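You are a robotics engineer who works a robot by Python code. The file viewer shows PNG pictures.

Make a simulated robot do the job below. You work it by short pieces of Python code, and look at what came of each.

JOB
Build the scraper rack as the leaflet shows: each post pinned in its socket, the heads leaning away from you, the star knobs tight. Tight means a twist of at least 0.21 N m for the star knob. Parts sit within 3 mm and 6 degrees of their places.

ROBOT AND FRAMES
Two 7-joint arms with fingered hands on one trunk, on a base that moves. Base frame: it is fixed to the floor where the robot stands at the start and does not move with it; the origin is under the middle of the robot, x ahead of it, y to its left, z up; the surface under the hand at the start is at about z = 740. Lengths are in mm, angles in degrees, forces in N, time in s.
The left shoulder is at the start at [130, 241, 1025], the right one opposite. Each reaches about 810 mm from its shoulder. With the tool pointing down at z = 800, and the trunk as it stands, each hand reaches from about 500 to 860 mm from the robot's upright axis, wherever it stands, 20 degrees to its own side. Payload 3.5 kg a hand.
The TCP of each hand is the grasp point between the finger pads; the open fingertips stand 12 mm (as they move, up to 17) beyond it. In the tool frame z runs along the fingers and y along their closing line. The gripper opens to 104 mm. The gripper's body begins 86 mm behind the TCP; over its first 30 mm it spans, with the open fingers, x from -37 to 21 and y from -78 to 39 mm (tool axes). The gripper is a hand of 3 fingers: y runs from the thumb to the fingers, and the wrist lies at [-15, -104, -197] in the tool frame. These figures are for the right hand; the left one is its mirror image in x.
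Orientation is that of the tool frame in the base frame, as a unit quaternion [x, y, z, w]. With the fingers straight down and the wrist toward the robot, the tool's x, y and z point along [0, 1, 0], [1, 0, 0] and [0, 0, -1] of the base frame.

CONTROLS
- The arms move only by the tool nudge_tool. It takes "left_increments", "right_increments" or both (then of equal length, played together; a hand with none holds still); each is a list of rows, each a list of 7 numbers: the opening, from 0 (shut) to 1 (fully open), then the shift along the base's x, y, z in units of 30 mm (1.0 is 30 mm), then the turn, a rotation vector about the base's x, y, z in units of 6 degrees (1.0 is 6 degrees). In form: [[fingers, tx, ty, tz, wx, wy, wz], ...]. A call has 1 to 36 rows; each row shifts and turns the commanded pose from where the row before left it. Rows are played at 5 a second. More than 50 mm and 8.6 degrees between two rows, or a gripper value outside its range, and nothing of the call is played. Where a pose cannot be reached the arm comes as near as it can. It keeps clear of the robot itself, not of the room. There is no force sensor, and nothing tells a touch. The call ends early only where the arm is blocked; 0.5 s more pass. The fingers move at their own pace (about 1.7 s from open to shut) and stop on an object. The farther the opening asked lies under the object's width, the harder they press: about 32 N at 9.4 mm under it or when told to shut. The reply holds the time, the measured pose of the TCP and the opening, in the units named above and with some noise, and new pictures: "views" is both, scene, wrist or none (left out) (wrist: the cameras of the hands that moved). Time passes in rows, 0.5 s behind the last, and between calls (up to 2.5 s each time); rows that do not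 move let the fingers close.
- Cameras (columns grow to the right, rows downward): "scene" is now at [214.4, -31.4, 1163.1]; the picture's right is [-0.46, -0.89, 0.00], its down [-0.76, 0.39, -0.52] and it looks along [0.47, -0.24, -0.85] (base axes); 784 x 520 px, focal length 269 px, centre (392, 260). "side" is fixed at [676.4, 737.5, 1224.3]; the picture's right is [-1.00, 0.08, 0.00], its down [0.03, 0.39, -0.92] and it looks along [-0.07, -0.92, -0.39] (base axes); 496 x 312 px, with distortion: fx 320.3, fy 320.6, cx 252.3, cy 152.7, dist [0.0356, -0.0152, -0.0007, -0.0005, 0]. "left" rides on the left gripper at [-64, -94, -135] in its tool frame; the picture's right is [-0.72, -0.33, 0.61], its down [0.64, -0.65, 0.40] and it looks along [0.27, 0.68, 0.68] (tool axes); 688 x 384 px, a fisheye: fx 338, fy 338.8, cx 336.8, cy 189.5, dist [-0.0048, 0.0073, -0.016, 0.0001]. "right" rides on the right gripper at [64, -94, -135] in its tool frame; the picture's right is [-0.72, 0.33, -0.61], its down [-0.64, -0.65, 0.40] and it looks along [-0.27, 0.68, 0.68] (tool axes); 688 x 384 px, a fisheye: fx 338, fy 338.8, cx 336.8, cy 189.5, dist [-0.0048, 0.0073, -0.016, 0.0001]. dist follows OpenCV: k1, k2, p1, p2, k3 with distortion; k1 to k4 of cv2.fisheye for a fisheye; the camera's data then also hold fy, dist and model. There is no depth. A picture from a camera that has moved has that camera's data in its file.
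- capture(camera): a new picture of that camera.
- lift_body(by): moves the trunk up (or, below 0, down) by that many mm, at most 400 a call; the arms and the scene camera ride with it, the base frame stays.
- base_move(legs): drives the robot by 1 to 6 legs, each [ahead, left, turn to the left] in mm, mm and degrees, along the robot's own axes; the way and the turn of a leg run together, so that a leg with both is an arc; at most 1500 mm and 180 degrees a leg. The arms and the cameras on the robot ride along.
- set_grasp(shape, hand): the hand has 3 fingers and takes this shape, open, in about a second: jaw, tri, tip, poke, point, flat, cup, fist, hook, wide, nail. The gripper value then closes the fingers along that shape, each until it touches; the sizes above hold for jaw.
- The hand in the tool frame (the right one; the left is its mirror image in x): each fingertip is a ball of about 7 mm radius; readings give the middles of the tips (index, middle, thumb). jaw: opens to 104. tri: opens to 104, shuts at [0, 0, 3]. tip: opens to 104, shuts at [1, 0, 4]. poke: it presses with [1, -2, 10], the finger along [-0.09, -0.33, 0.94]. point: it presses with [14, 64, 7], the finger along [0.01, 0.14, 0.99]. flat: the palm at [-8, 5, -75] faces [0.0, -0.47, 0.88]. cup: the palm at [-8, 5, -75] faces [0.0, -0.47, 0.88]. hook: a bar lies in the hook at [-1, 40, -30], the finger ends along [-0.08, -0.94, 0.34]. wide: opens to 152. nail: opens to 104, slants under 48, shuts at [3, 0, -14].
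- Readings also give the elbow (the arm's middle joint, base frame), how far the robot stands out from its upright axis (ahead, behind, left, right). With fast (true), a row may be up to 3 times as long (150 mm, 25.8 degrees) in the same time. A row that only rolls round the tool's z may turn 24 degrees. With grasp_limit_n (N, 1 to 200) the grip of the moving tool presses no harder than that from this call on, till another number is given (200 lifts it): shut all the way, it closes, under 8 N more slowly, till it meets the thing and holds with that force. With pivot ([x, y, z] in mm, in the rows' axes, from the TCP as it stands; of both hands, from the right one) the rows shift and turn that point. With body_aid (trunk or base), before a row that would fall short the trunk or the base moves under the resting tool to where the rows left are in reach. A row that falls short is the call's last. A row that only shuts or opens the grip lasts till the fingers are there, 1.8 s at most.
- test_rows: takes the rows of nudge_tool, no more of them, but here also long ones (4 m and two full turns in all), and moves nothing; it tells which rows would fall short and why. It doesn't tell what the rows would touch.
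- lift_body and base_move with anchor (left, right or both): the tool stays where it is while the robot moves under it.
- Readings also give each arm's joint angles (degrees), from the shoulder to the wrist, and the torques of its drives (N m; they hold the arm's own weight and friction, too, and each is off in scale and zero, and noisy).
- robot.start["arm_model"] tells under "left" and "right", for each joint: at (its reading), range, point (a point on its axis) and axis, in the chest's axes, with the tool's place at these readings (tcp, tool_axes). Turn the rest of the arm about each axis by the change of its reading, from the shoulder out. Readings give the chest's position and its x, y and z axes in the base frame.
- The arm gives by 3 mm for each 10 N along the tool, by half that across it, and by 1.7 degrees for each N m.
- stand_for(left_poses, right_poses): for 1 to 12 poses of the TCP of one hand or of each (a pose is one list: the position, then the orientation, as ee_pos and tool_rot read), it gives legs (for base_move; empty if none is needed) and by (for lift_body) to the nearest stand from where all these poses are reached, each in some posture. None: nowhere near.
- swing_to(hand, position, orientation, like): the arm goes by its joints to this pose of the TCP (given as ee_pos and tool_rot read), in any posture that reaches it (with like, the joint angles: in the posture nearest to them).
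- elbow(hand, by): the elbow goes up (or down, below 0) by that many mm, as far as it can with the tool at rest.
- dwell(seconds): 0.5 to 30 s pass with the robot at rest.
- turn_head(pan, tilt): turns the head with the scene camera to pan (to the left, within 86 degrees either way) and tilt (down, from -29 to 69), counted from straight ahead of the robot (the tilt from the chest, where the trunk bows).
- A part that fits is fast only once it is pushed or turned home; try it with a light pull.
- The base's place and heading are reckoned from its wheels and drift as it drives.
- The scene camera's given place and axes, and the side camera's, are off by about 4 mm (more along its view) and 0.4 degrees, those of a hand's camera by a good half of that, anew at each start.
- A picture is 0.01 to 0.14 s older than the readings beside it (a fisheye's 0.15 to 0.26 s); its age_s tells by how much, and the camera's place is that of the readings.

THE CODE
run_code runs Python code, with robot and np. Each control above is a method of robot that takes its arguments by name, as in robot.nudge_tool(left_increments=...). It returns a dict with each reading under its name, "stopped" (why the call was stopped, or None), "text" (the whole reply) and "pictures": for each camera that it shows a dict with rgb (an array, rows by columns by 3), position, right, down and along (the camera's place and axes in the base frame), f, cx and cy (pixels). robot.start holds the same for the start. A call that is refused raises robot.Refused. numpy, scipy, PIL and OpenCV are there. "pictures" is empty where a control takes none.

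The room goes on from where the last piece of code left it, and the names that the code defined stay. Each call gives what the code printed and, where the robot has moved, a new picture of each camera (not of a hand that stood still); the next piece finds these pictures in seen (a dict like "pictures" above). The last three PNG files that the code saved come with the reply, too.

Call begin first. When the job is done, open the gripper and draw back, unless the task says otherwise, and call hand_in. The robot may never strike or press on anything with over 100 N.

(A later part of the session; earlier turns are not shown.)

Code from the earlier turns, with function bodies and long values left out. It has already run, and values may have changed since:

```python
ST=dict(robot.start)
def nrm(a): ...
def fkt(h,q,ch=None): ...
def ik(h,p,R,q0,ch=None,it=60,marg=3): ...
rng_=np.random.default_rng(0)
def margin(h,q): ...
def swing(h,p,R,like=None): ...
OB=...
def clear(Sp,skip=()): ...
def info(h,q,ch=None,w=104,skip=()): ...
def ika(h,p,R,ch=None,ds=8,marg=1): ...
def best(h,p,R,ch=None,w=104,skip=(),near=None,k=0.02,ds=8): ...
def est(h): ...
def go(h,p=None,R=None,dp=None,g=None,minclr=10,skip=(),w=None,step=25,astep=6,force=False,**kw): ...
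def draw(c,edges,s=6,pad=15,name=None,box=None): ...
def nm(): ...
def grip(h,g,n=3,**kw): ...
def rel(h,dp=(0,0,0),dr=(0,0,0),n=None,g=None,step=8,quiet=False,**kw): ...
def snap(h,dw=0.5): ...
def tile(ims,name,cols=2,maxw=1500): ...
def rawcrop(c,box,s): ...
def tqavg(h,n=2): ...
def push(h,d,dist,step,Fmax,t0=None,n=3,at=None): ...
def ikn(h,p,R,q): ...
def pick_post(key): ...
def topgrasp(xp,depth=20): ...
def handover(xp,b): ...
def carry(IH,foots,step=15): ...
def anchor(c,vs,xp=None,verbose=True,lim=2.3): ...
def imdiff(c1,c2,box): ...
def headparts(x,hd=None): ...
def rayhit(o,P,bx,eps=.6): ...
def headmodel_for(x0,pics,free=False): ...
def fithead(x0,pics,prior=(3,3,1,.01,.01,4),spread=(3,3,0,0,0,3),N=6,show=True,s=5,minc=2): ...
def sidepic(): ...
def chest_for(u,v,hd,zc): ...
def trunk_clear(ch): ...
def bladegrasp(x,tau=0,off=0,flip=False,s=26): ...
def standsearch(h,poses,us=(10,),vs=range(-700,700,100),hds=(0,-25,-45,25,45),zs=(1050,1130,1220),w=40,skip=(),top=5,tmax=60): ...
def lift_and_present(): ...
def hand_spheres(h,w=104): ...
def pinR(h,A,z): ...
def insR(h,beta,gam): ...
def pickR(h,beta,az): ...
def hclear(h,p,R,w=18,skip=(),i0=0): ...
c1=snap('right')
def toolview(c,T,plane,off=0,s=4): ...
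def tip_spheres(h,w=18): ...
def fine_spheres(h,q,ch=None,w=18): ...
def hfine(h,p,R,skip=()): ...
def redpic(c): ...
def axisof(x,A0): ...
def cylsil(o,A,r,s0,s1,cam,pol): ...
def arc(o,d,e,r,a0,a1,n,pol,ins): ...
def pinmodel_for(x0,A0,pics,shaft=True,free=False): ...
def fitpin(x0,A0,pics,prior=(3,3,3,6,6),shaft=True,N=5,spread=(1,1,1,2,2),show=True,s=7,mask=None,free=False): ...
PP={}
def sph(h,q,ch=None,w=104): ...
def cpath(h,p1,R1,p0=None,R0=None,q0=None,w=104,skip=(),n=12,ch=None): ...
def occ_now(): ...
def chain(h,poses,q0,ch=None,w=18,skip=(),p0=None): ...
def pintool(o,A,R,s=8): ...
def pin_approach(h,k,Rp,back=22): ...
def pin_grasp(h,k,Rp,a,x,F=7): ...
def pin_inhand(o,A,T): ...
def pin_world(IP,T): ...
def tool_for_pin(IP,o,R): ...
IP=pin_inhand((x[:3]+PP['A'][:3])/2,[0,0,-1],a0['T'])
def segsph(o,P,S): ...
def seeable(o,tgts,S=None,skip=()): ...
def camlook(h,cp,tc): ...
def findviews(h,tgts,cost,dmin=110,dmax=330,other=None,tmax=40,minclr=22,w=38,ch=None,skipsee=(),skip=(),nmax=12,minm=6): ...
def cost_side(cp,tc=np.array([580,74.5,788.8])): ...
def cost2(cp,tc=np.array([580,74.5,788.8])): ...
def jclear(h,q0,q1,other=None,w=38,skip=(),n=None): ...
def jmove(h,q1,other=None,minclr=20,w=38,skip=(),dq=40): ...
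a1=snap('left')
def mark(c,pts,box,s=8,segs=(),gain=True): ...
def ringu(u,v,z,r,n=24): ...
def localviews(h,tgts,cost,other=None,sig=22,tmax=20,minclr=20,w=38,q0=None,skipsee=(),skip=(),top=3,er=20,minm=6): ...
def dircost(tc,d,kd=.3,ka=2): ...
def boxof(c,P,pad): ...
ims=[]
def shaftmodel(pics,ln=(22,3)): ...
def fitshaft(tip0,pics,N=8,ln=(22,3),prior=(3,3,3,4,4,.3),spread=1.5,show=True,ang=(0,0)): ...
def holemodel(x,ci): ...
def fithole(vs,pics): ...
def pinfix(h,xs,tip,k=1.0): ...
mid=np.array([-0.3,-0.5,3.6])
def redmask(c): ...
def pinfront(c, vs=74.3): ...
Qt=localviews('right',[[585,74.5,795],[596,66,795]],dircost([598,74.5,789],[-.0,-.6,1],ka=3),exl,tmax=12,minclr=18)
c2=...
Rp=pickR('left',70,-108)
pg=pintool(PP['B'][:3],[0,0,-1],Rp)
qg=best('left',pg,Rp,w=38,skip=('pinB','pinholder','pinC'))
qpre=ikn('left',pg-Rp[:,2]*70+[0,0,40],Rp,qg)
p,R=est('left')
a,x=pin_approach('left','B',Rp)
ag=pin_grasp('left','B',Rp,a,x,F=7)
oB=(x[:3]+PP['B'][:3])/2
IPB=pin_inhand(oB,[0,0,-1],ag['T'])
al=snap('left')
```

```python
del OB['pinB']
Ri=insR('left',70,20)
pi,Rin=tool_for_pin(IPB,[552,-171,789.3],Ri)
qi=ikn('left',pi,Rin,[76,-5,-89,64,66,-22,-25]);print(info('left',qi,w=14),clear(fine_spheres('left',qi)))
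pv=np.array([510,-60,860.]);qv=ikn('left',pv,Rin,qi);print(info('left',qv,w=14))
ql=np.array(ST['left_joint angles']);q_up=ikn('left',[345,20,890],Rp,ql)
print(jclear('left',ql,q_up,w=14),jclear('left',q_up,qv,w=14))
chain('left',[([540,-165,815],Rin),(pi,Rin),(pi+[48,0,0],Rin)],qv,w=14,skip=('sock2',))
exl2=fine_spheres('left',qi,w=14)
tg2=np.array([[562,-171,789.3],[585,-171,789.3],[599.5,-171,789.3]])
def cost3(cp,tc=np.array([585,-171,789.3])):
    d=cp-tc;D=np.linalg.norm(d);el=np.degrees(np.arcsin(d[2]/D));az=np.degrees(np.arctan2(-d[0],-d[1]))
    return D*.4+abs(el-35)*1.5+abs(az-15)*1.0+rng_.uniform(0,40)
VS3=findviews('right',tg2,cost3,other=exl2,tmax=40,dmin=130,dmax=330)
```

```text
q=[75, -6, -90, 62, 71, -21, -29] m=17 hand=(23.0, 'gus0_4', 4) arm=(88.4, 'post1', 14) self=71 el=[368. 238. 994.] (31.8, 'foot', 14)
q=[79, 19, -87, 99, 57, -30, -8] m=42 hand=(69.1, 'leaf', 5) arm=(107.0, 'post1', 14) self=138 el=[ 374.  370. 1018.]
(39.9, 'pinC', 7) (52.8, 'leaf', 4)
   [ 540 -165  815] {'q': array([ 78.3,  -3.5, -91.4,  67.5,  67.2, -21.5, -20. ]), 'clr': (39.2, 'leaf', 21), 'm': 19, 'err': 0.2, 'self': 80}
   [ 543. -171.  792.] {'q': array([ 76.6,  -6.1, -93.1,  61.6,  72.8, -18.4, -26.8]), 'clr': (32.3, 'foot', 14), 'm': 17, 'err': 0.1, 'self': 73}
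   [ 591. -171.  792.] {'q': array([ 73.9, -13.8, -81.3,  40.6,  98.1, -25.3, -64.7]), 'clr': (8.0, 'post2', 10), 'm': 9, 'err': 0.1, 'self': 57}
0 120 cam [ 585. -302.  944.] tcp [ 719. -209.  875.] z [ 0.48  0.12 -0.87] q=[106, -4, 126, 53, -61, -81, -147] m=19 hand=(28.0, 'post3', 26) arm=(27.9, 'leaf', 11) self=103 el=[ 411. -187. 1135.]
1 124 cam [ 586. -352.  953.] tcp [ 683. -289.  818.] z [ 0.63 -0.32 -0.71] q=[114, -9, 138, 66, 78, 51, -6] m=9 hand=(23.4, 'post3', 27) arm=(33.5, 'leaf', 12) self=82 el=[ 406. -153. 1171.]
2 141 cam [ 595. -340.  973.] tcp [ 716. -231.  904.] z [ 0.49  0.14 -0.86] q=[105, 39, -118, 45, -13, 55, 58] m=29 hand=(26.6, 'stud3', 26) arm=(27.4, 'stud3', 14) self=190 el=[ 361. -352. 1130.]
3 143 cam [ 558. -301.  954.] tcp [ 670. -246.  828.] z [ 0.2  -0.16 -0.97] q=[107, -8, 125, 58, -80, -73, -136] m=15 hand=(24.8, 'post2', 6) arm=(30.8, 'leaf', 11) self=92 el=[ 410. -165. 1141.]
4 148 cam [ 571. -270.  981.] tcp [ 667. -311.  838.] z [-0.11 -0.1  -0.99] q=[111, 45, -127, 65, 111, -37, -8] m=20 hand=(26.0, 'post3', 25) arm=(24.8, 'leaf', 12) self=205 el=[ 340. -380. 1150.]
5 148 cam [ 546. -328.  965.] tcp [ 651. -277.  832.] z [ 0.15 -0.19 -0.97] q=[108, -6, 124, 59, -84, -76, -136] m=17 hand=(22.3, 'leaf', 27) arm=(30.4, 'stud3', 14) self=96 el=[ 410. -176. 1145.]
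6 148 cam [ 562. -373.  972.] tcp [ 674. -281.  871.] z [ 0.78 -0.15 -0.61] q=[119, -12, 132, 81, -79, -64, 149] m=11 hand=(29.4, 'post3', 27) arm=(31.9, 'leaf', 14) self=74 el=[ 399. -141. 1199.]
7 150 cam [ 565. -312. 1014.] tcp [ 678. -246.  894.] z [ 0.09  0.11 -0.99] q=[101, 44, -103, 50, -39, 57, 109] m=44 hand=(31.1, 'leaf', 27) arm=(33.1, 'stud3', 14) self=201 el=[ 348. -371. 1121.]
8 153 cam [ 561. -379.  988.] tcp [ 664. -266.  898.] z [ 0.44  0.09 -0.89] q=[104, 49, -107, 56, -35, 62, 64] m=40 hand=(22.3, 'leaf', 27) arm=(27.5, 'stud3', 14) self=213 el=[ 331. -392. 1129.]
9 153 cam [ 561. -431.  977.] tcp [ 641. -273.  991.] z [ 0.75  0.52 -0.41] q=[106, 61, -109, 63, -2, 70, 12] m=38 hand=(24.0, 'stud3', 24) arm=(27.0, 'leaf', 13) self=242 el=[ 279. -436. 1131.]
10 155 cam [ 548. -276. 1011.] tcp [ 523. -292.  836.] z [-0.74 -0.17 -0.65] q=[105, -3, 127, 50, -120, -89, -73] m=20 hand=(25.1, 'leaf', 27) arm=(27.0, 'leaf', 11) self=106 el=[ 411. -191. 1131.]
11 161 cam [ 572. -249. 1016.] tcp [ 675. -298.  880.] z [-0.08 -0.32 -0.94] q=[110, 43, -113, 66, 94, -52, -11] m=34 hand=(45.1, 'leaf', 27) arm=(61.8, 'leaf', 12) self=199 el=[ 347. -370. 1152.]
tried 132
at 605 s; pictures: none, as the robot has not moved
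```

```python
go('left',[345,20,890],Rp,w=14,minclr=15,skip=('pinC',))
jmove('left',qv,minclr=30,w=14,dq=30)
go('left',[540,-165,815],Rin,w=14,minclr=20,step=15)
go('left',pi,Rin,w=14,minclr=20,step=8)
al2=snap('left');print(al2['w'],al2['tips'],al2['T'][0])
tile([rawcrop(c,(305,200,400,305),6) for c in(al,al2)],nm(),cols=2)
exl2=fine_spheres('left',ST['left_joint angles'],w=14)
qr=np.array(ST['right_joint angles'])
for i in(2,4,7,8,11):print(i,jclear('right',qr,VS3[i][4],exl2),[(j,float(jclear('right',VS3[i][4],VS3[j][4],exl2)[0])) for j in(2,4,7,8,11)])
```

```text
l at [343.6  20.7 890.3] err [-1.4  0.7  0.3] [-0.1  0.2 -0.1] w 14.6 q [77, 48, -110, 134, 150, 24, -15] clr (60.3, 'pinholder', 0)
jpath (52.2, 'leaf', 4)
l at [508.1 -60.9 858.3] q [80, 19, -88, 99, 57, -29, -7]
l at [ 540.5 -165.8  815.2] err [ 0.5 -0.8  0.2] [ 0.1 -0.1 -0.1] w 14.7 q [79, -4, -92, 67, 68, -21, -20] clr (39.1, 'leaf', 21)
l at [ 542.6 -169.7  790.8] err [-0.4  1.1 -1.3] [ 0.1 -0.1 -0.1] w 14.7 q [77, -6, -93, 62, 74, -18, -27] clr (32.3, 'foot', 14)
14.7 [[ -1.2  11.9   4.5]
 [  8.8  -2.9 -58.5]
 [ -0.7 -16.    2.3]] [ 543.19 -169.42  790.8 ]
2 (24.7, 'stud3', 26) [(2, 24.7), (4, 22.9), (7, 24.7), (8, 20.6), (11, 24.7)]
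4 (-18.1, 'stud2', 21) [(2, 22.9), (4, 22.9), (7, 22.9), (8, 21.6), (11, 22.9)]
7 (29.5, 'leaf', 27) [(2, 24.7), (4, 22.9), (7, 29.5), (8, 17.7), (11, 29.5)]
8 (19.9, 'post2', 6) [(2, 20.6), (4, 21.6), (7, 17.7), (8, 21.6), (11, 21.6)]
11 (-13.3, 'post2', 1) [(2, 24.7), (4, 22.9), (7, 29.5), (8, 21.6), (11, 43.5)]
at 615 s; pictures: scene, left, side, p0075.png
```

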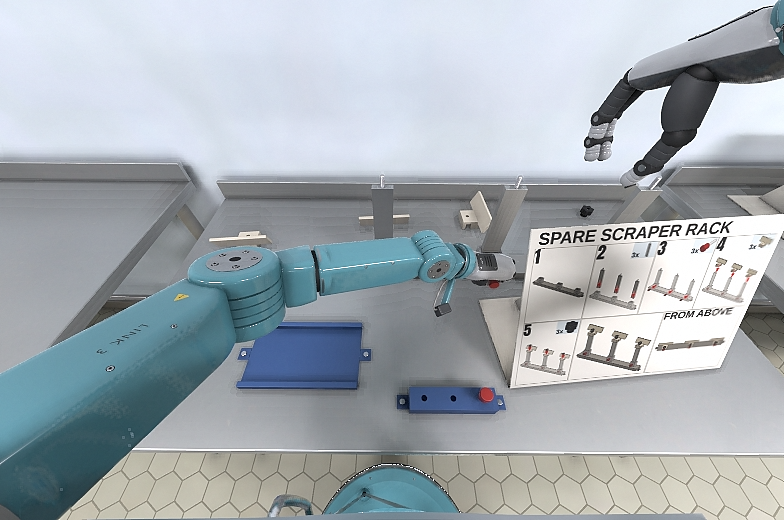

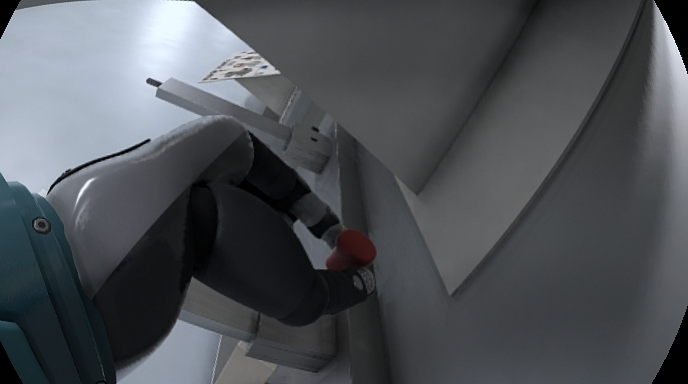

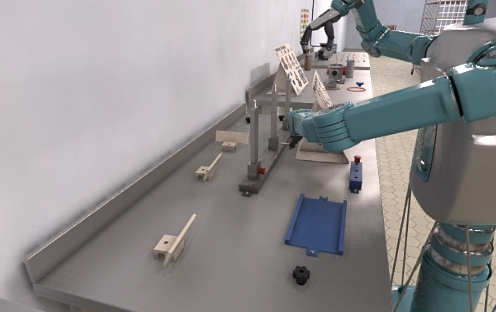

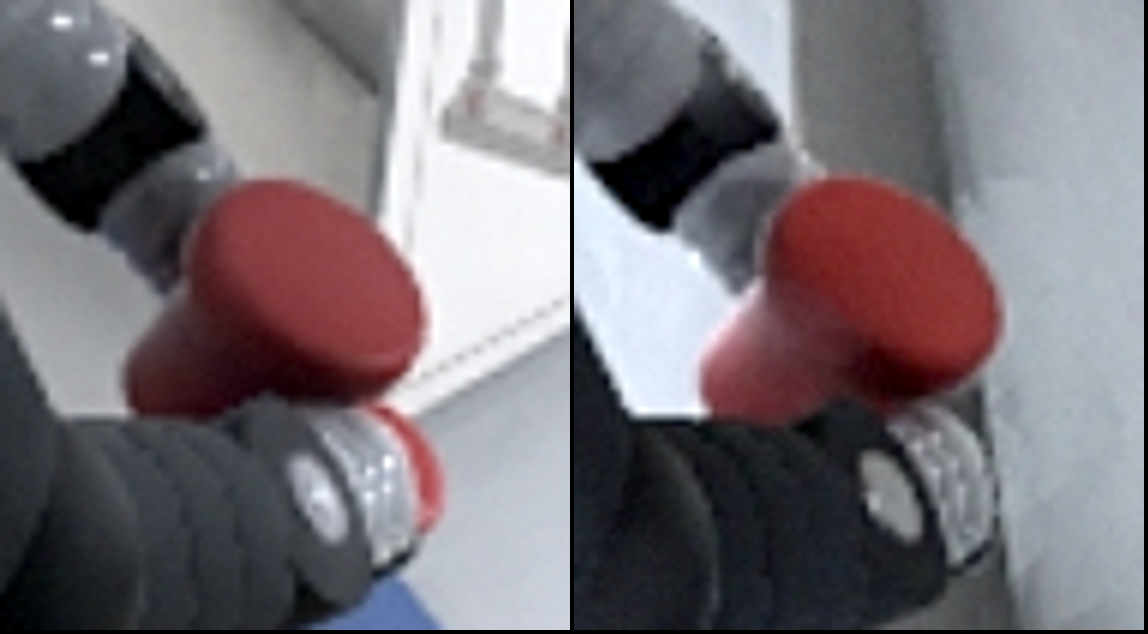

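```python
jmove('right',VS3[7][4],exl2,minclr=25);c1=snap('right')
jmove('right',VS3[11][4],exl2,minclr=25);c2=snap('right')
Qt=localviews('right',tg2,dircost([585,-171,789],[-.2,0,1]),exl2,tmax=12,minclr=24)
jmove('right',Qt[0],exl2,minclr=20);c3=snap('right')
jmove('right',VS3[11][4],exl2,minclr=20)
Ql=localviews('right',tg2,dircost([585,-171,789],[-.15,-1,.9]),exl2,tmax=15,minclr=23)
ims=[mark(c,[],boxof(c,[[545,-171,789],[625,-171,816],[600,-200,816],[600,-145,767]],8),6) for c in(c1,c2,c3)]
tile(ims,nm(),cols=2)
```

```text
jpath (29.5, 'leaf', 27)
STOP None 27.18239362061847 [114.1, 51.9, -96.7, 86.6, 5.7, -21.1, 105.4]
Traceback (most recent call last):
  File "code133", line 1, in <module>
    jmove('right',VS3[7][4],exl2,minclr=25);c1=snap('right')
    ~~~~~^^^^^^^^^^^^^^^^^^^^^^^^^^^^^^^^^^
  File "code108", line 8, in jmove
    if r['stopped'] or dv>12:print('STOP',r['stopped'],dv,ST[h+'_joint angles']);raise RuntimeError('swing')
                                                                                 ^^^^^^^^^^^^^^^^^^^^^^^^^^^
RuntimeError: swing
at 618 s; pictures: scene, right, side
```

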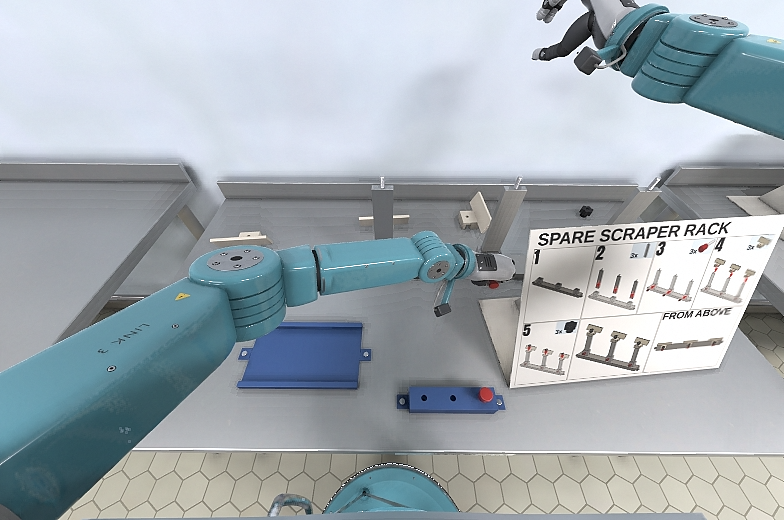

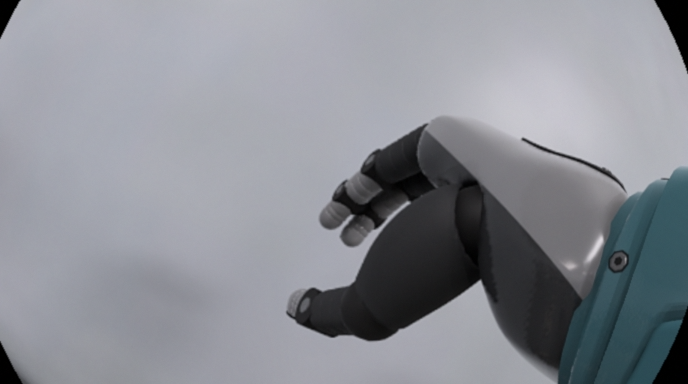

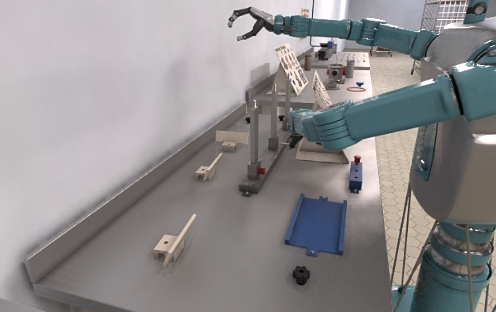

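```python
def jmove(h,q1,other=None,minclr=20,w=38,skip=(),dq=40):
    q1=np.array(q1,float)
    for it in range(12):
        q0=np.array(ST[h+'_joint angles']);c=jclear(h,q0,q1,other,w,skip)
        if it==0:print('jpath',c)
        if c[0]<minclr:print(c,q0);raise RuntimeError('jpath')
        n=int(np.ceil(np.abs(q1-q0).max()/dq));q=q0+(q1-q0)/n
        if n>1 and abs(q[5])<12 and q0[5]*q1[5]<0:
            t=min(1,(np.sign(q1[5])*14-q0[5])/(q1[5]-q0[5]));q=q0+(q1-q0)*t;n=1 if t>=1 else n
        p,R=fkt(h,q)[:2];r=swing(h,p,R,like=q)
        dv=np.abs(np.array(ST[h+'_joint angles'])-q).max()
        if dv>12:print('deviation',round(dv),ST[h+'_joint angles'])
        if r['stopped']:print('STOP',r['stopped']);raise RuntimeError('swing')
        if n==1:break
    print(h[0],'at',est(h)[0].round(1),'q',np.round(ST[h+'_joint angles']).astype(int).tolist())
q0=np.array(ST['right_joint angles'])
for i in(2,4,7,8,11):print(i,jclear('right',q0,VS3[i][4],exl2))
```

```text
2 (28.5, 'stud3', 26)
4 (26.4, 'leaf', 41)
7 (30.8, 'leaf', 27)
8 (21.0, 'leaf', 27)
11 (35.2, 'stud2', 27)
at 618 s; pictures: none, as the robot has not moved
```

```python
jmove('right',VS3[11][4],exl2,minclr=25,dq=30);c2=snap('right')
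Qt=localviews('right',tg2,dircost([585,-171,789],[-.2,0,1]),exl2,tmax=12,minclr=25)
jmove('right',Qt[0],exl2,minclr=20);c3=snap('right')
jmove('right',VS3[11][4],exl2,minclr=20)
Ql=localviews('right',tg2,dircost([585,-171,789],[-.15,-1,.9]),exl2,tmax=15,minclr=24)
ims=[mark(c,[],boxof(c,[[545,-171,789],[625,-171,816],[600,-200,816],[600,-145,767]],8),6) for c in(c2,c3)]
tile(ims,nm(),cols=2)
```

```text
jpath (35.2, 'stud2', 27)
r at [ 674.7 -298.8  875.4] q [106, 44, -108, 66, 90, -54, -11]
80 cam [ 549. -177. 1011.] uv [268.  64.] [98, 42, -95, 75, 86, -92, 23] (30.0, 'post2', 24)
80 cam [ 545. -178. 1014.] uv [287.  55.] [98, 42, -95, 74, 86, -94, 19] (28.7, 'post2', 24)
81 cam [ 548. -183. 1009.] uv [284.  54.] [98, 42, -97, 72, 88, -92, 19] (28.0, 'leaf', 40)
jpath (30.0, 'post2', 24)
r at [ 536.6 -265.   857.7] q [96, 43, -92, 75, 84, -94, 23]
jpath (27.3, 'leaf', 40)
r at [ 674.2 -296.4  880.6] q [107, 44, -108, 67, 91, -54, -11]
124 cam [ 576. -267.  996.] uv [106. 127.] [102, 46, -108, 60, 103, -56, -5] (24.8, 'leaf', 41)
125 cam [ 562. -259.  996.] uv [186.  73.] [105, 44, -114, 62, 107, -66, -4] (24.6, 'leaf', 41)
125 cam [ 560. -266. 1002.] uv [192.  62.] [103, 45, -110, 61, 105, -69, -5] (25.7, 'leaf', 41)
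at 628 s; pictures: scene, right, side, p0076.png
```

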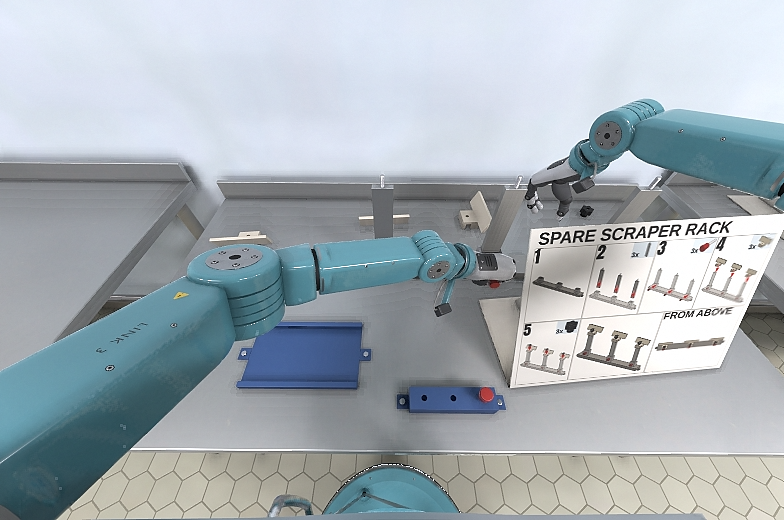

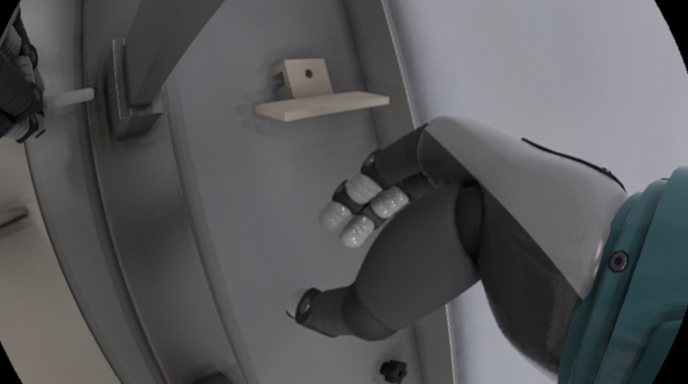

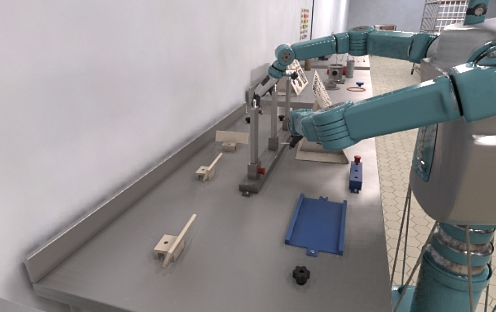

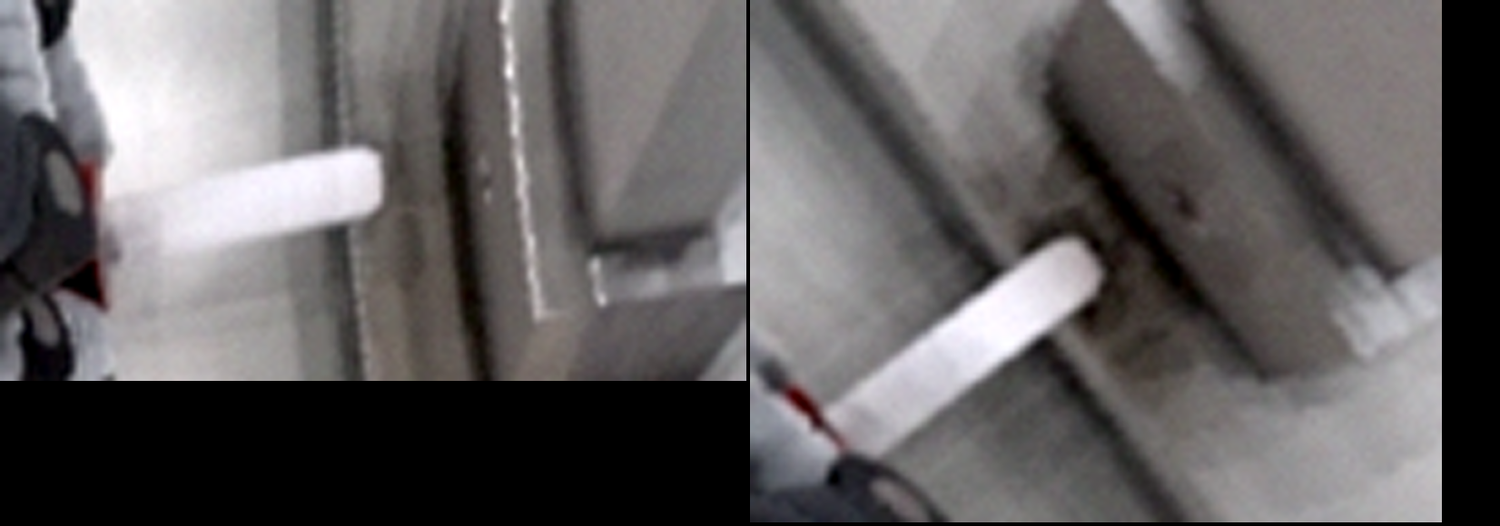

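```python
def flipw(h,q):
    p,R=fkt(h,q)[:2];q2=np.array(q,float);q2[4]+=180 if q[4]<0 else -180;q2[5]*=-1;q2[6]+=180 if q[6]<0 else -180
    q2,e=ik(h,p,R,q2);return q2,e
q0=np.array(ST['right_joint angles'])
for i in(2,7,8,9):
    q2,e=flipw('right',VS3[i][4]);print(i,q2.round(),e,margin('right',q2),jclear('right',q0,q2,exl2))
```

```text
2 [ 103.   40. -111.   45.  161.  -56. -120.] 0.008569979142857774 3.0 (26.5, 'stud3', 26)
7 [ 101.   44. -103.   50.  141.  -57.  -71.] 0.08075901985199904 22.813953343213825 (31.4, 'leaf', 27)
8 [ 104.   49. -107.   56.  145.  -62. -116.] 0.08153544558971536 18.704037937171478 (10.1, 'leaf', 27)
9 [  88.   62.  -80.   63.  161.  -71. -158.] 0.008436235467462356 3.0420642523758943 (-11.0, 'leaf', 27)
at 628 s; pictures: none, as the robot has not moved
```

```python
q7=flipw('right',VS3[7][4])[0]
jmove('right',q7,exl2,minclr=25,dq=30);c4=snap('right')
Ql=localviews('right',tg2,dircost([585,-171,789],[-.15,-1,.9]),exl2,tmax=15,minclr=24)
```

```text
jpath (31.4, 'leaf', 27)
r at [ 675.7 -246.7  893.3] q [98, 44, -96, 51, 134, -58, -68]
98 cam [ 565. -327.  980.] uv [228.  60.] [103, 39, -114, 48, 133, -58, -80] (26.7, 'leaf', 27)
99 cam [ 561. -321.  978.] uv [216.  60.] [105, 40, -118, 51, 135, -54, -75] (26.4, 'leaf', 27)
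99 cam [ 559. -327.  982.] uv [227.  67.] [103, 40, -114, 49, 133, -58, -76] (25.2, 'leaf', 27)
at 632 s; pictures: scene, right, side
```

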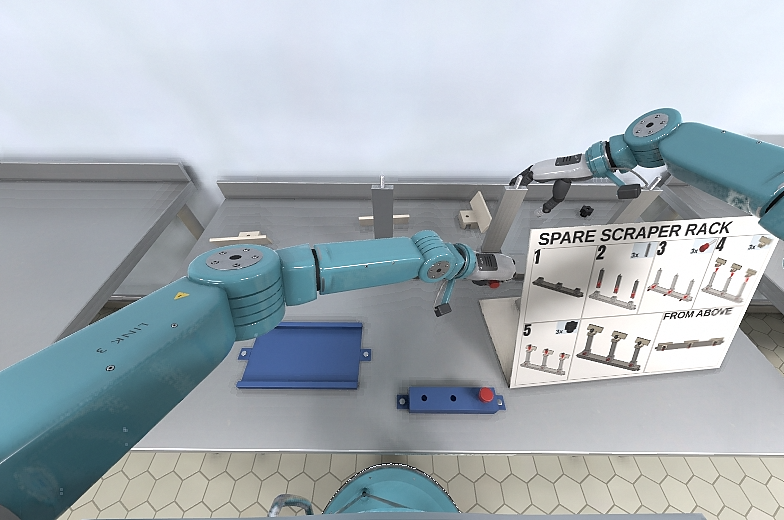

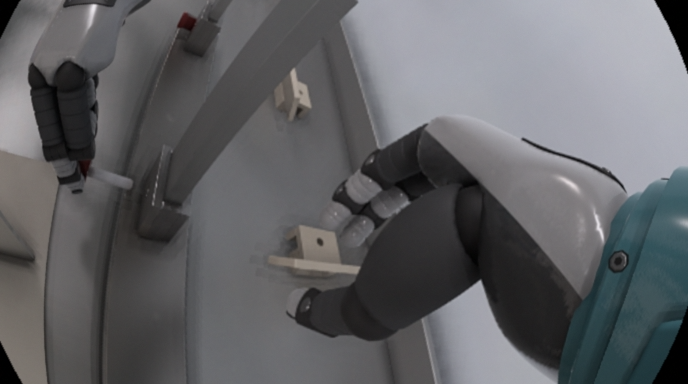

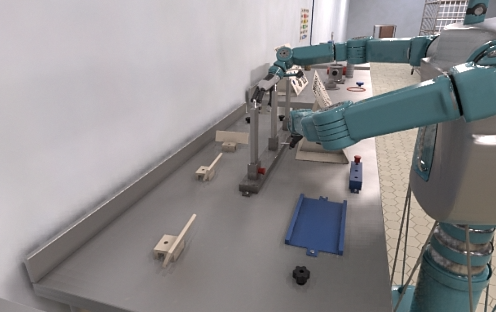

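```python
q=Ql[0];p,R=fkt('right',q)[:2];print(cpath('right',p,R,w=38))
go('right',p,R,w=38,minclr=20,step=12,astep=3);c5=snap('right')
PB=[anchor(c,-171) for c in(c2,c3,c4,c5)]
o,A=pin_world(IPB,al2['T']);print(o+A*33.5,A)
xs,ms=fitshaft(o+A*33.5,PB)
tile([draw(c,ms(xs,i)+holemodel([-171.1,789.3,4.3],i),s=9,pad=12) for i,c in enumerate(PB)],nm(),cols=2)
```

```text
{'q': array([  98.5,   39.9, -102.7,   47.8,  123.4,  -60.8,  -77.4]), 'clr': (20.7, 'leaf', 40), 'm': 31, 'err': 0.1, 'self': 192}
r at [ 667.2 -282.   842.6] err [-0.2  0.   0.3] [0.1 0.1 0.2] w 38.1 q [98, 40, -101, 48, 122, -61, -77] clr (20.7, 'leaf', 40)
right socket seen off by [ 0.46 -0.72 -0.19] [(515, [0.5, -0.7, -0.2]), (375, [-1.7, -0.3, -0.5]), (515, [0.5, -0.7, -0.2]), (373, [-1.7, -0.3, -0.5]), (372, [-1.7, -0.3, -0.5]), (514, [0.5, -0.7, -0.2])]
right socket seen off by [ 0.46 -0.32  0.15] [(330, [0.4, -0.4, 0.1]), (330, [0.4, -0.4, 0.1]), (330, [0.4, -0.4, 0.1]), (330, [0.4, -0.4, 0.1]), (335, [0.5, -0.3, 0.1]), (330, [0.4, -0.4, 0.1])]
right socket seen off by [-0.75 -0.73 -0.72] [(483, [-0.8, -0.8, -0.7]), (476, [-0.8, -0.8, -0.8]), (476, [-0.8, -0.8, -0.8]), (483, [-0.8, -0.8, -0.8]), (491, [-0.7, -0.7, -0.7]), (490, [-0.7, -0.7, -0.7])]
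right socket seen off by [-1.18 -0.19 -0.54] [(506, [-1.3, -0.5, -0.8]), (519, [-1.3, -0.3, -0.7]), (506, [-1.3, -0.4, -0.8]), (506, [-1.3, -0.4, -0.8]), (517, [-0.8, -0.1, -0.3]), (520, [-1.2, -0.2, -0.5])]
[ 585.78 -169.71  788.03] [ 1. -0.  0.]
fit [ 587.55 -169.71  790.71    0.29   -0.67    4.01] sd [0.08 0.13 0.27 0.55 1.17 0.03] n 74 med 0.09
at 635 s; pictures: scene, right, side, p0077.png
```

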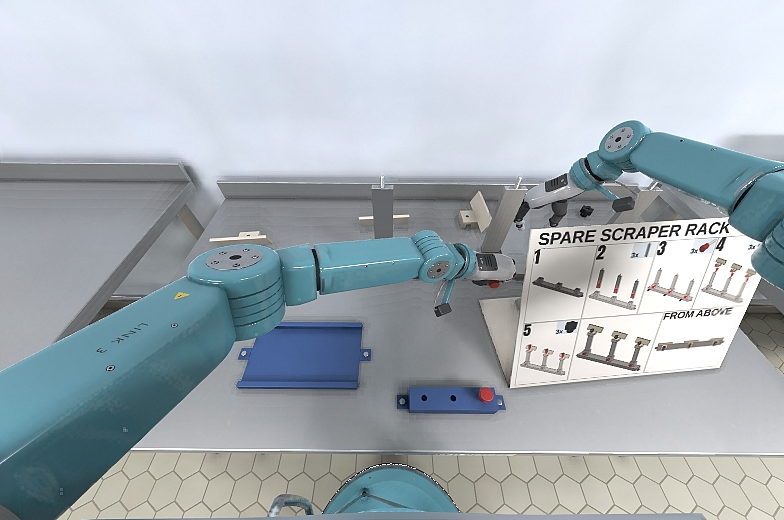

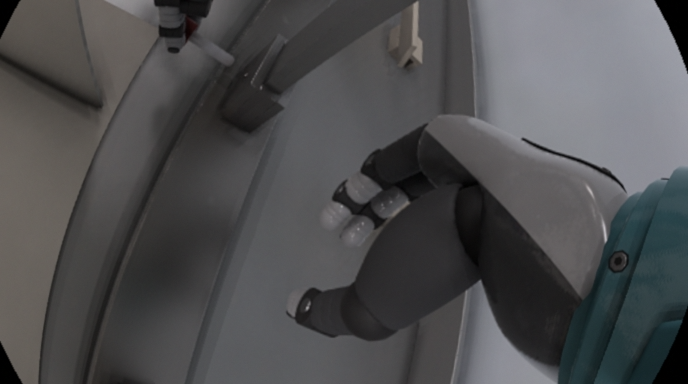

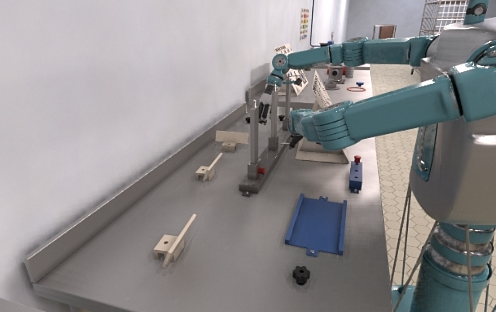

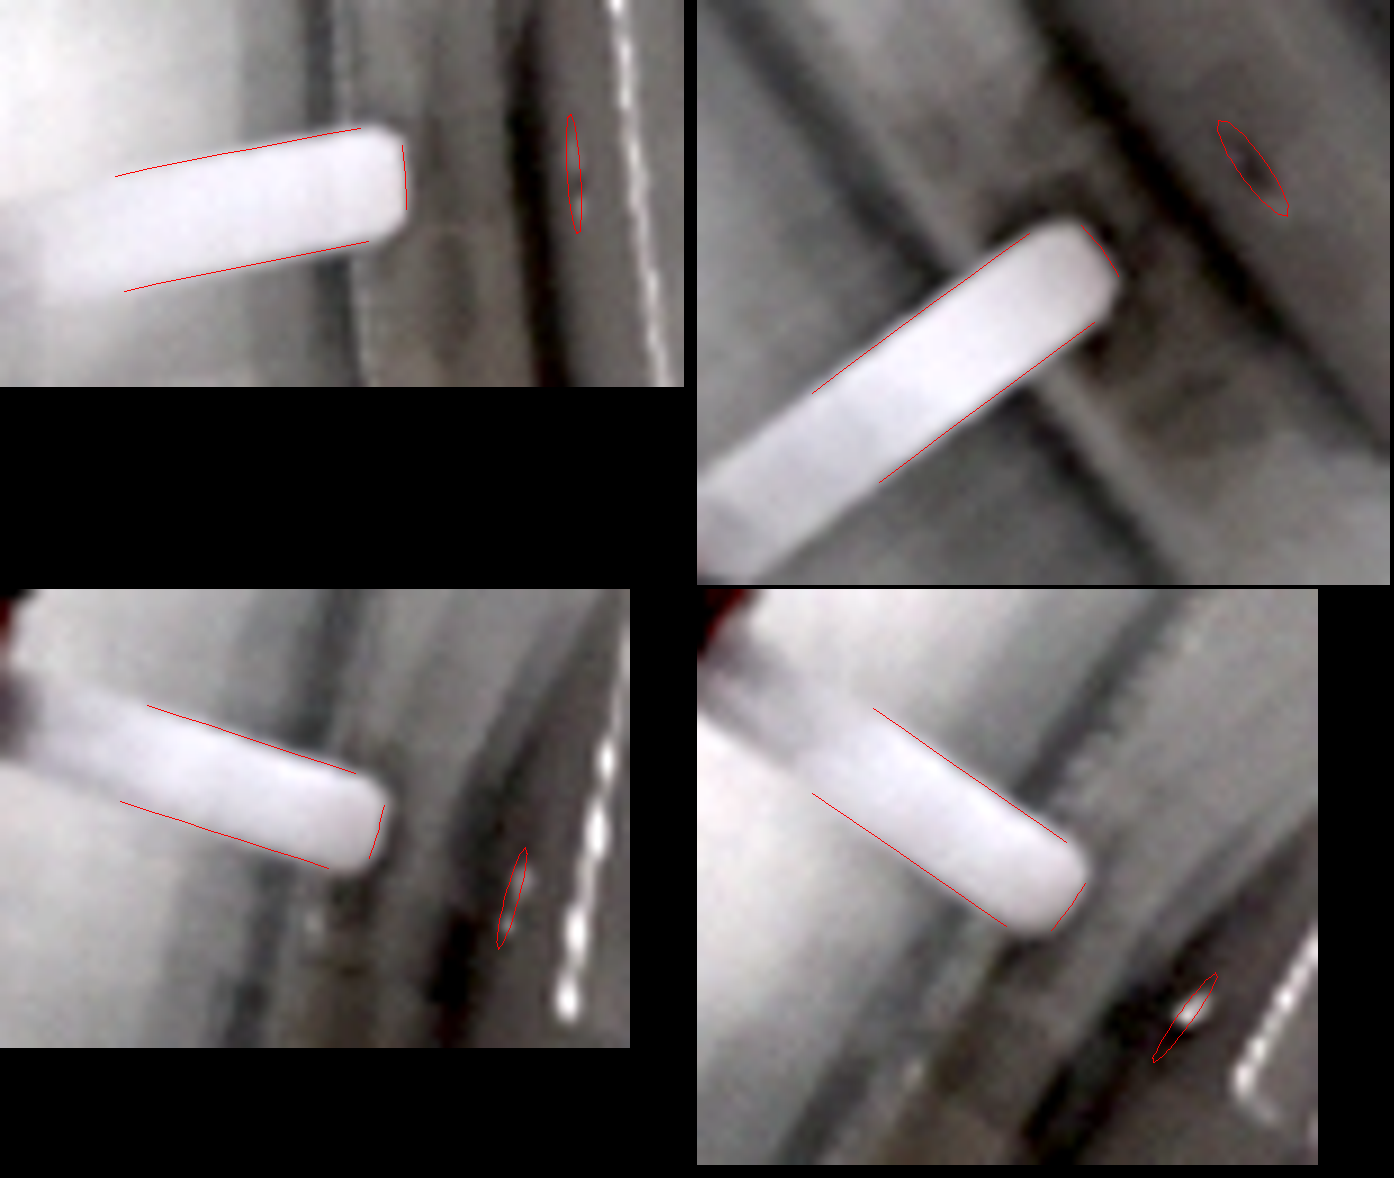

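```python
pinfix('left',xs,[596.5,-171.0,789.5],.7)
c6=snap('right');c6['position']=PB[3]['position']
for k in('right','down','along'):c6[k]=PB[3][k]
x5,m5=fitshaft([596.5,-171,789.5],[c6],prior=(.3,1,1,2,2,.1),spread=.5,ln=(24,7))
d=c6['position']-x5[:3];d[0]=0;e=np.cross([1,0,0],nrm(d));off=(x5[:3]-[596.5,-171,789.5])@e;print('off',off,e)
tile([draw(c6,m5(x5,0),s=10,pad=18)],nm(),cols=1)
if abs(off)>.5:rel('left',-e*off*.8,n=2)
t0=tqavg('left')
s,F=push('left',[1,0,0],16,2,3,t0)
```

```text
l at [ 551.7 -170.8  790.8] w 13.6 tq [12.54, -3.89, 5.26, 2.03, 0.22, 0.68, 0.05]
fit [ 596.21 -170.61  790.41   -0.25   -0.13    3.97] sd [0.17 0.62 0.74 1.37 1.58 0.05] n 16 med 0.13
off -0.8763472667633697 [ 0.   -0.77 -0.63]
l at [ 551.7 -171.   791. ] w 13.6 tq [12.95, -3.35, 5.3, 2.0, 0.15, 0.83, 0.07]
2.0 [ 553.7 -170.4  790.4] F [ 0.4 -1.2 -1. ] w 16.8
4.0 [ 555.3 -170.6  790.1] F [ 0.1 -0.9 -0.8] w 15.5
6.0 [ 557.6 -170.7  789.5] F [-0.2  0.1  0.1] w 15.5
8.0 [ 559.  -170.5  788.9] F [-0.9 -0.3 -0.2] w 15.5
10.0 [ 561.8 -171.1  789.3] F [-0.5  0.  -0.2] w 15.5
12.0 [ 563.7 -171.9  790. ] F [-0.7 -0.2 -0.3] w 15.4
14.0 [ 564.8 -171.6  789.4] F [-0.8 -0.9 -0.6] w 15.4
16.0 [ 567.2 -171.8  789.2] F [-0.9 -0.3 -0.4] w 16.0
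at 644 s; pictures: scene, left, side, p0078.png
```

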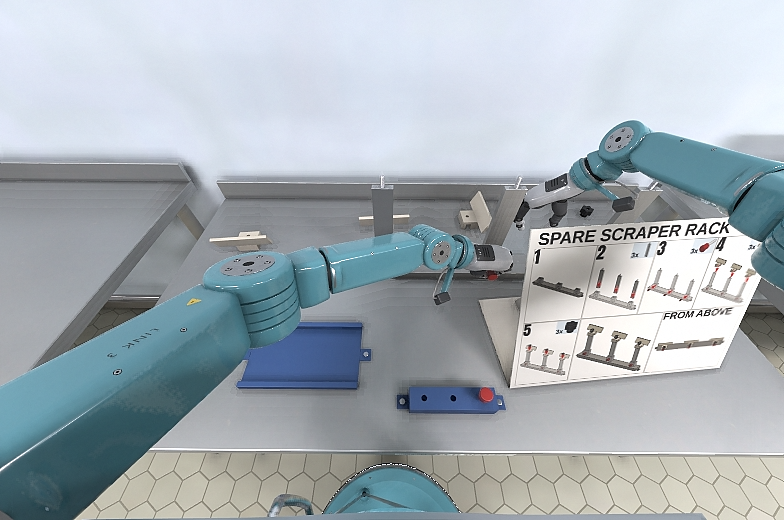

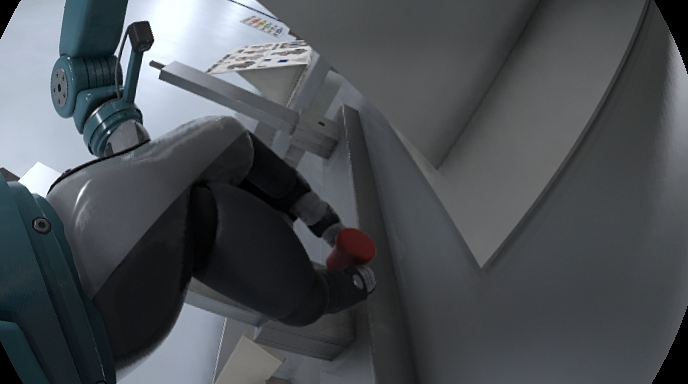

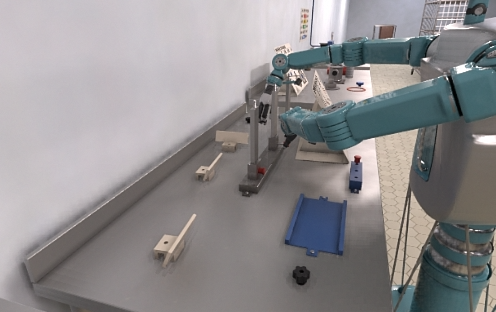

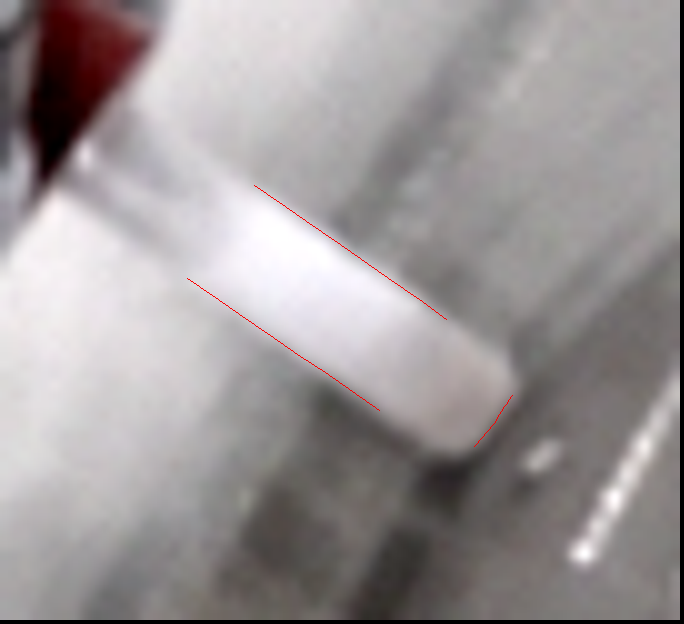

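```python
s,F=push('left',[1,0,0],16,2,3.5,t0)
if np.linalg.norm(F)<3.5:s,F=push('left',[1,0,0],10,1.25,3,t0)
a=snap('left');c7=anchor(snap('right'),-171)
bxB=boxof(c7,[[570,-171,789],[601,-171,789]],25)
tile([mark(c7,[],bxB,9),rawcrop(a,(305,200,400,305),7)],nm())
```

```text
2.0 [ 569.5 -171.6  789.4] F [-0.6 -1.2 -1. ] w 16.0
4.0 [ 570.6 -171.5  789.2] F [-0.8 -0.2 -0.3] w 16.0
6.0 [ 573.3 -171.8  788.9] F [-1.  -0.1 -0. ] w 16.0
8.0 [ 574.5 -171.8  789.7] F [-0.9 -0.7 -0.4] w 16.0
10.0 [ 577.2 -172.2  789.9] F [-1.  -1.6 -0.5] w 16.1
12.0 [ 578.6 -172.4  790.2] F [-0.2 -2.7 -1.9] w 16.1
14.0 [ 580.9 -171.4  789.2] F [-0.7 -2.1 -1.5] w 16.1
16.0 [ 582.9 -173.   788.9] F [-1.2 -2.3 -0.8] w 16.3
1.2 [ 584.7 -172.9  789.4] F [-0.9 -1.8 -0.8] w 16.3
2.5 [ 586.  -173.5  788.7] F [-0.3 -3.  -1.5] w 16.8
right socket seen off by [-1.25 -0.15 -0.52] [(398, [-1.2, -0.2, -0.5]), (394, [-1.5, 0.1, -0.4]), (388, [-1.1, -0.2, -0.5]), (384, [-1.0, -0.1, -0.4]), (393, [-1.5, -0.0, -0.5]), (376, [-0.9, -0.1, -0.4])]
at 654 s; pictures: scene, left, side, p0079.png
```

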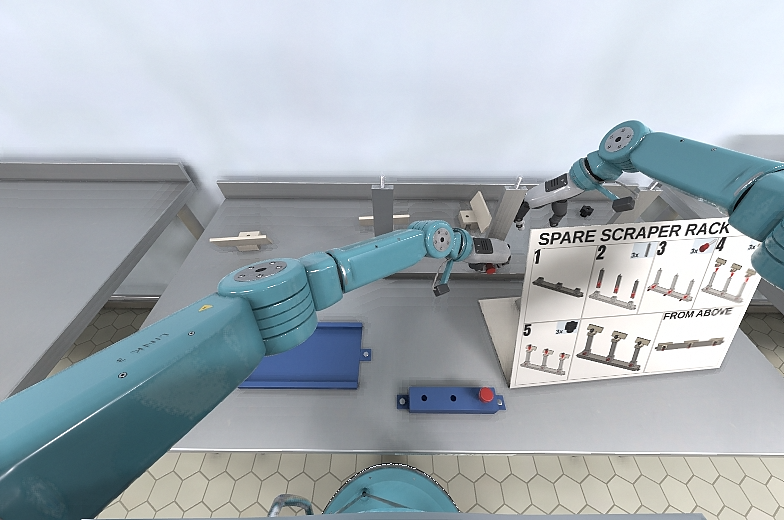

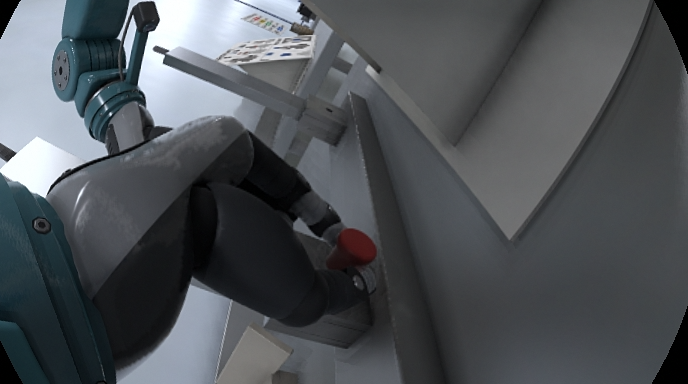

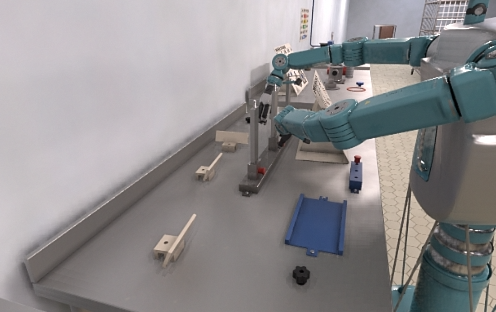

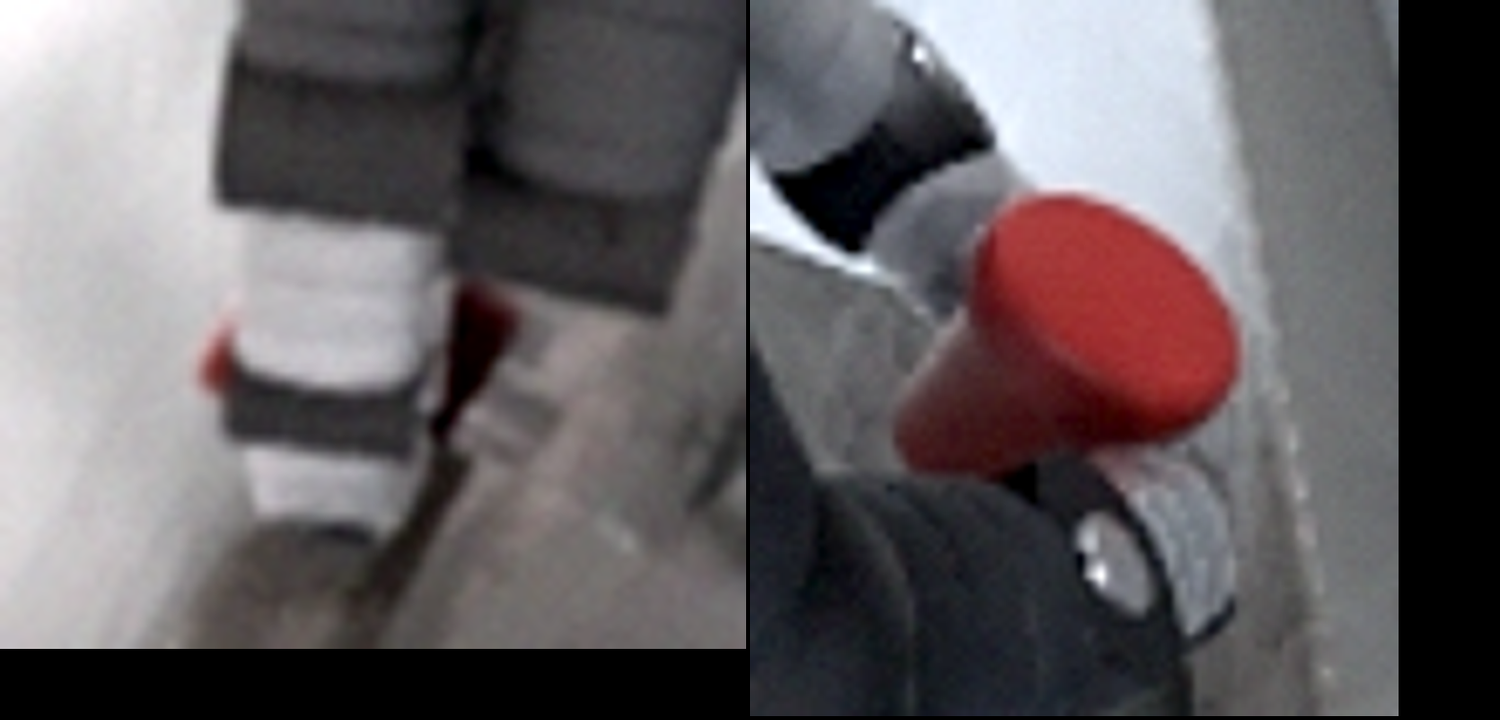

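```python
rel('left',[0,1.2,.5],n=2)
grip('left',34/104,n=4)
p,R=est('left');rel('left',-R[:,2]*28+[-8,0,0],step=6);rel('left',[-20,0,0],step=8)
grip('left',0,n=4,grasp_limit_n=10)
Ri=insR('left',66,20)
pt=np.array([562,-170.8,789.5])-Ri@mid
go('left',pt+[-6,0,5],Ri,w=5,minclr=8,step=10);go('left',pt,Ri,w=5,minclr=5,step=5)
c8=anchor(snap('right'),-171,verbose=False);print(pinfront(c8,-171))
t0=tqavg('left')
s,F=push('left',[1,0,0],6,2,3,t0)
s,F=push('left',[1,0,0],14,1.25,8,t0)
rel('left',[-12,0,0],step=2);rel('left',[-20,15,25],step=8)
c9=anchor(snap('right'),-171);print(pinfront(c9,-171))
tile([mark(c,[],bxB,9,segs=[ringu(600.75,-171,789.3,8.3)]) for c in(c8,c9)],nm())
```

```text
l at [ 585.6 -171.1  789. ] w 16.4 tq [13.51, -4.05, 3.64, 2.86, 0.36, 0.59, 0.03]
l width 32.3 tips [[0.1, 23.4, 3.3], [8.8, -4.0, -49.0], [0.0, -23.9, 3.3]] None
l at [ 569.4 -162.7  814.6] w 32.3 tq [13.34, -2.83, 4.5, 2.19, 0.3, 0.77, 0.14]
l at [ 548.6 -163.4  815.3] w 32.3 tq [12.27, -2.97, 5.33, 1.77, 0.27, 0.76, 0.05]
l width 0.4 tips [[-2.1, 3.5, 4.0], [9.1, -2.6, -48.9], [-0.3, -6.5, 3.2]] None
l at [ 553.1 -169.3  797.4] err [-1.7  0.8 -0.5] [0.1 0.  0.1] w 0.4 q [76, -6, -92, 63, 61, -19, -19] clr (31.1, 'rack', 14)
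l at [ 562.8 -170.5  792.5] err [ 2.  -0.4 -0.4] [-0.4 -0.1 -0. ] w 0.4 q [77, -7, -94, 59, 69, -16, -25] clr (23.3, 'rack', 14)
593.3333333333352
2.0 [ 564.6 -170.5  793.3] F [-0.  -0.9 -0.8] w 0.4
4.0 [ 566.9 -170.4  792.9] F [ 0.3 -0.9 -0.7] w 0.4
6.0 [ 569.3 -170.4  792.6] F [ 0.8 -1.2 -0.9] w 0.4
1.2 [ 569.7 -170.9  793.2] F [ 1.3 -0.5 -0. ] w 0.4
2.5 [ 570.7 -171.4  793.6] F [ 3.  -0.3 -0.2] w 0.4
3.8 [ 571.4 -171.3  793.7] F [5.3 0.6 0.3] w 0.4
5.0 [ 572.  -171.4  793. ] F [ 8.6 -3.1 -2.5] w 0.4
l at [ 562.8 -170.6  793.2] w 0.4 tq [12.88, -3.7, 5.18, 2.17, 0.16, 0.84, 0.04]
l at [ 543.4 -156.   817.9] w 0.4 tq [12.83, -3.48, 5.29, 2.48, 0.08, 0.81, 0.02]
right socket seen off by [-0.3  -0.24 -0.32] [(507, [-0.3, -0.5, -0.6]), (514, [-0.3, -0.2, -0.3]), (511, [-0.3, -0.5, -0.6]), (507, [-0.3, -0.5, -0.6]), (506, [-0.3, -0.5, -0.5]), (514, [-0.1, -0.2, -0.2])]
602.3333333333372
at 676 s; pictures: scene, left, side, p0080.png
```

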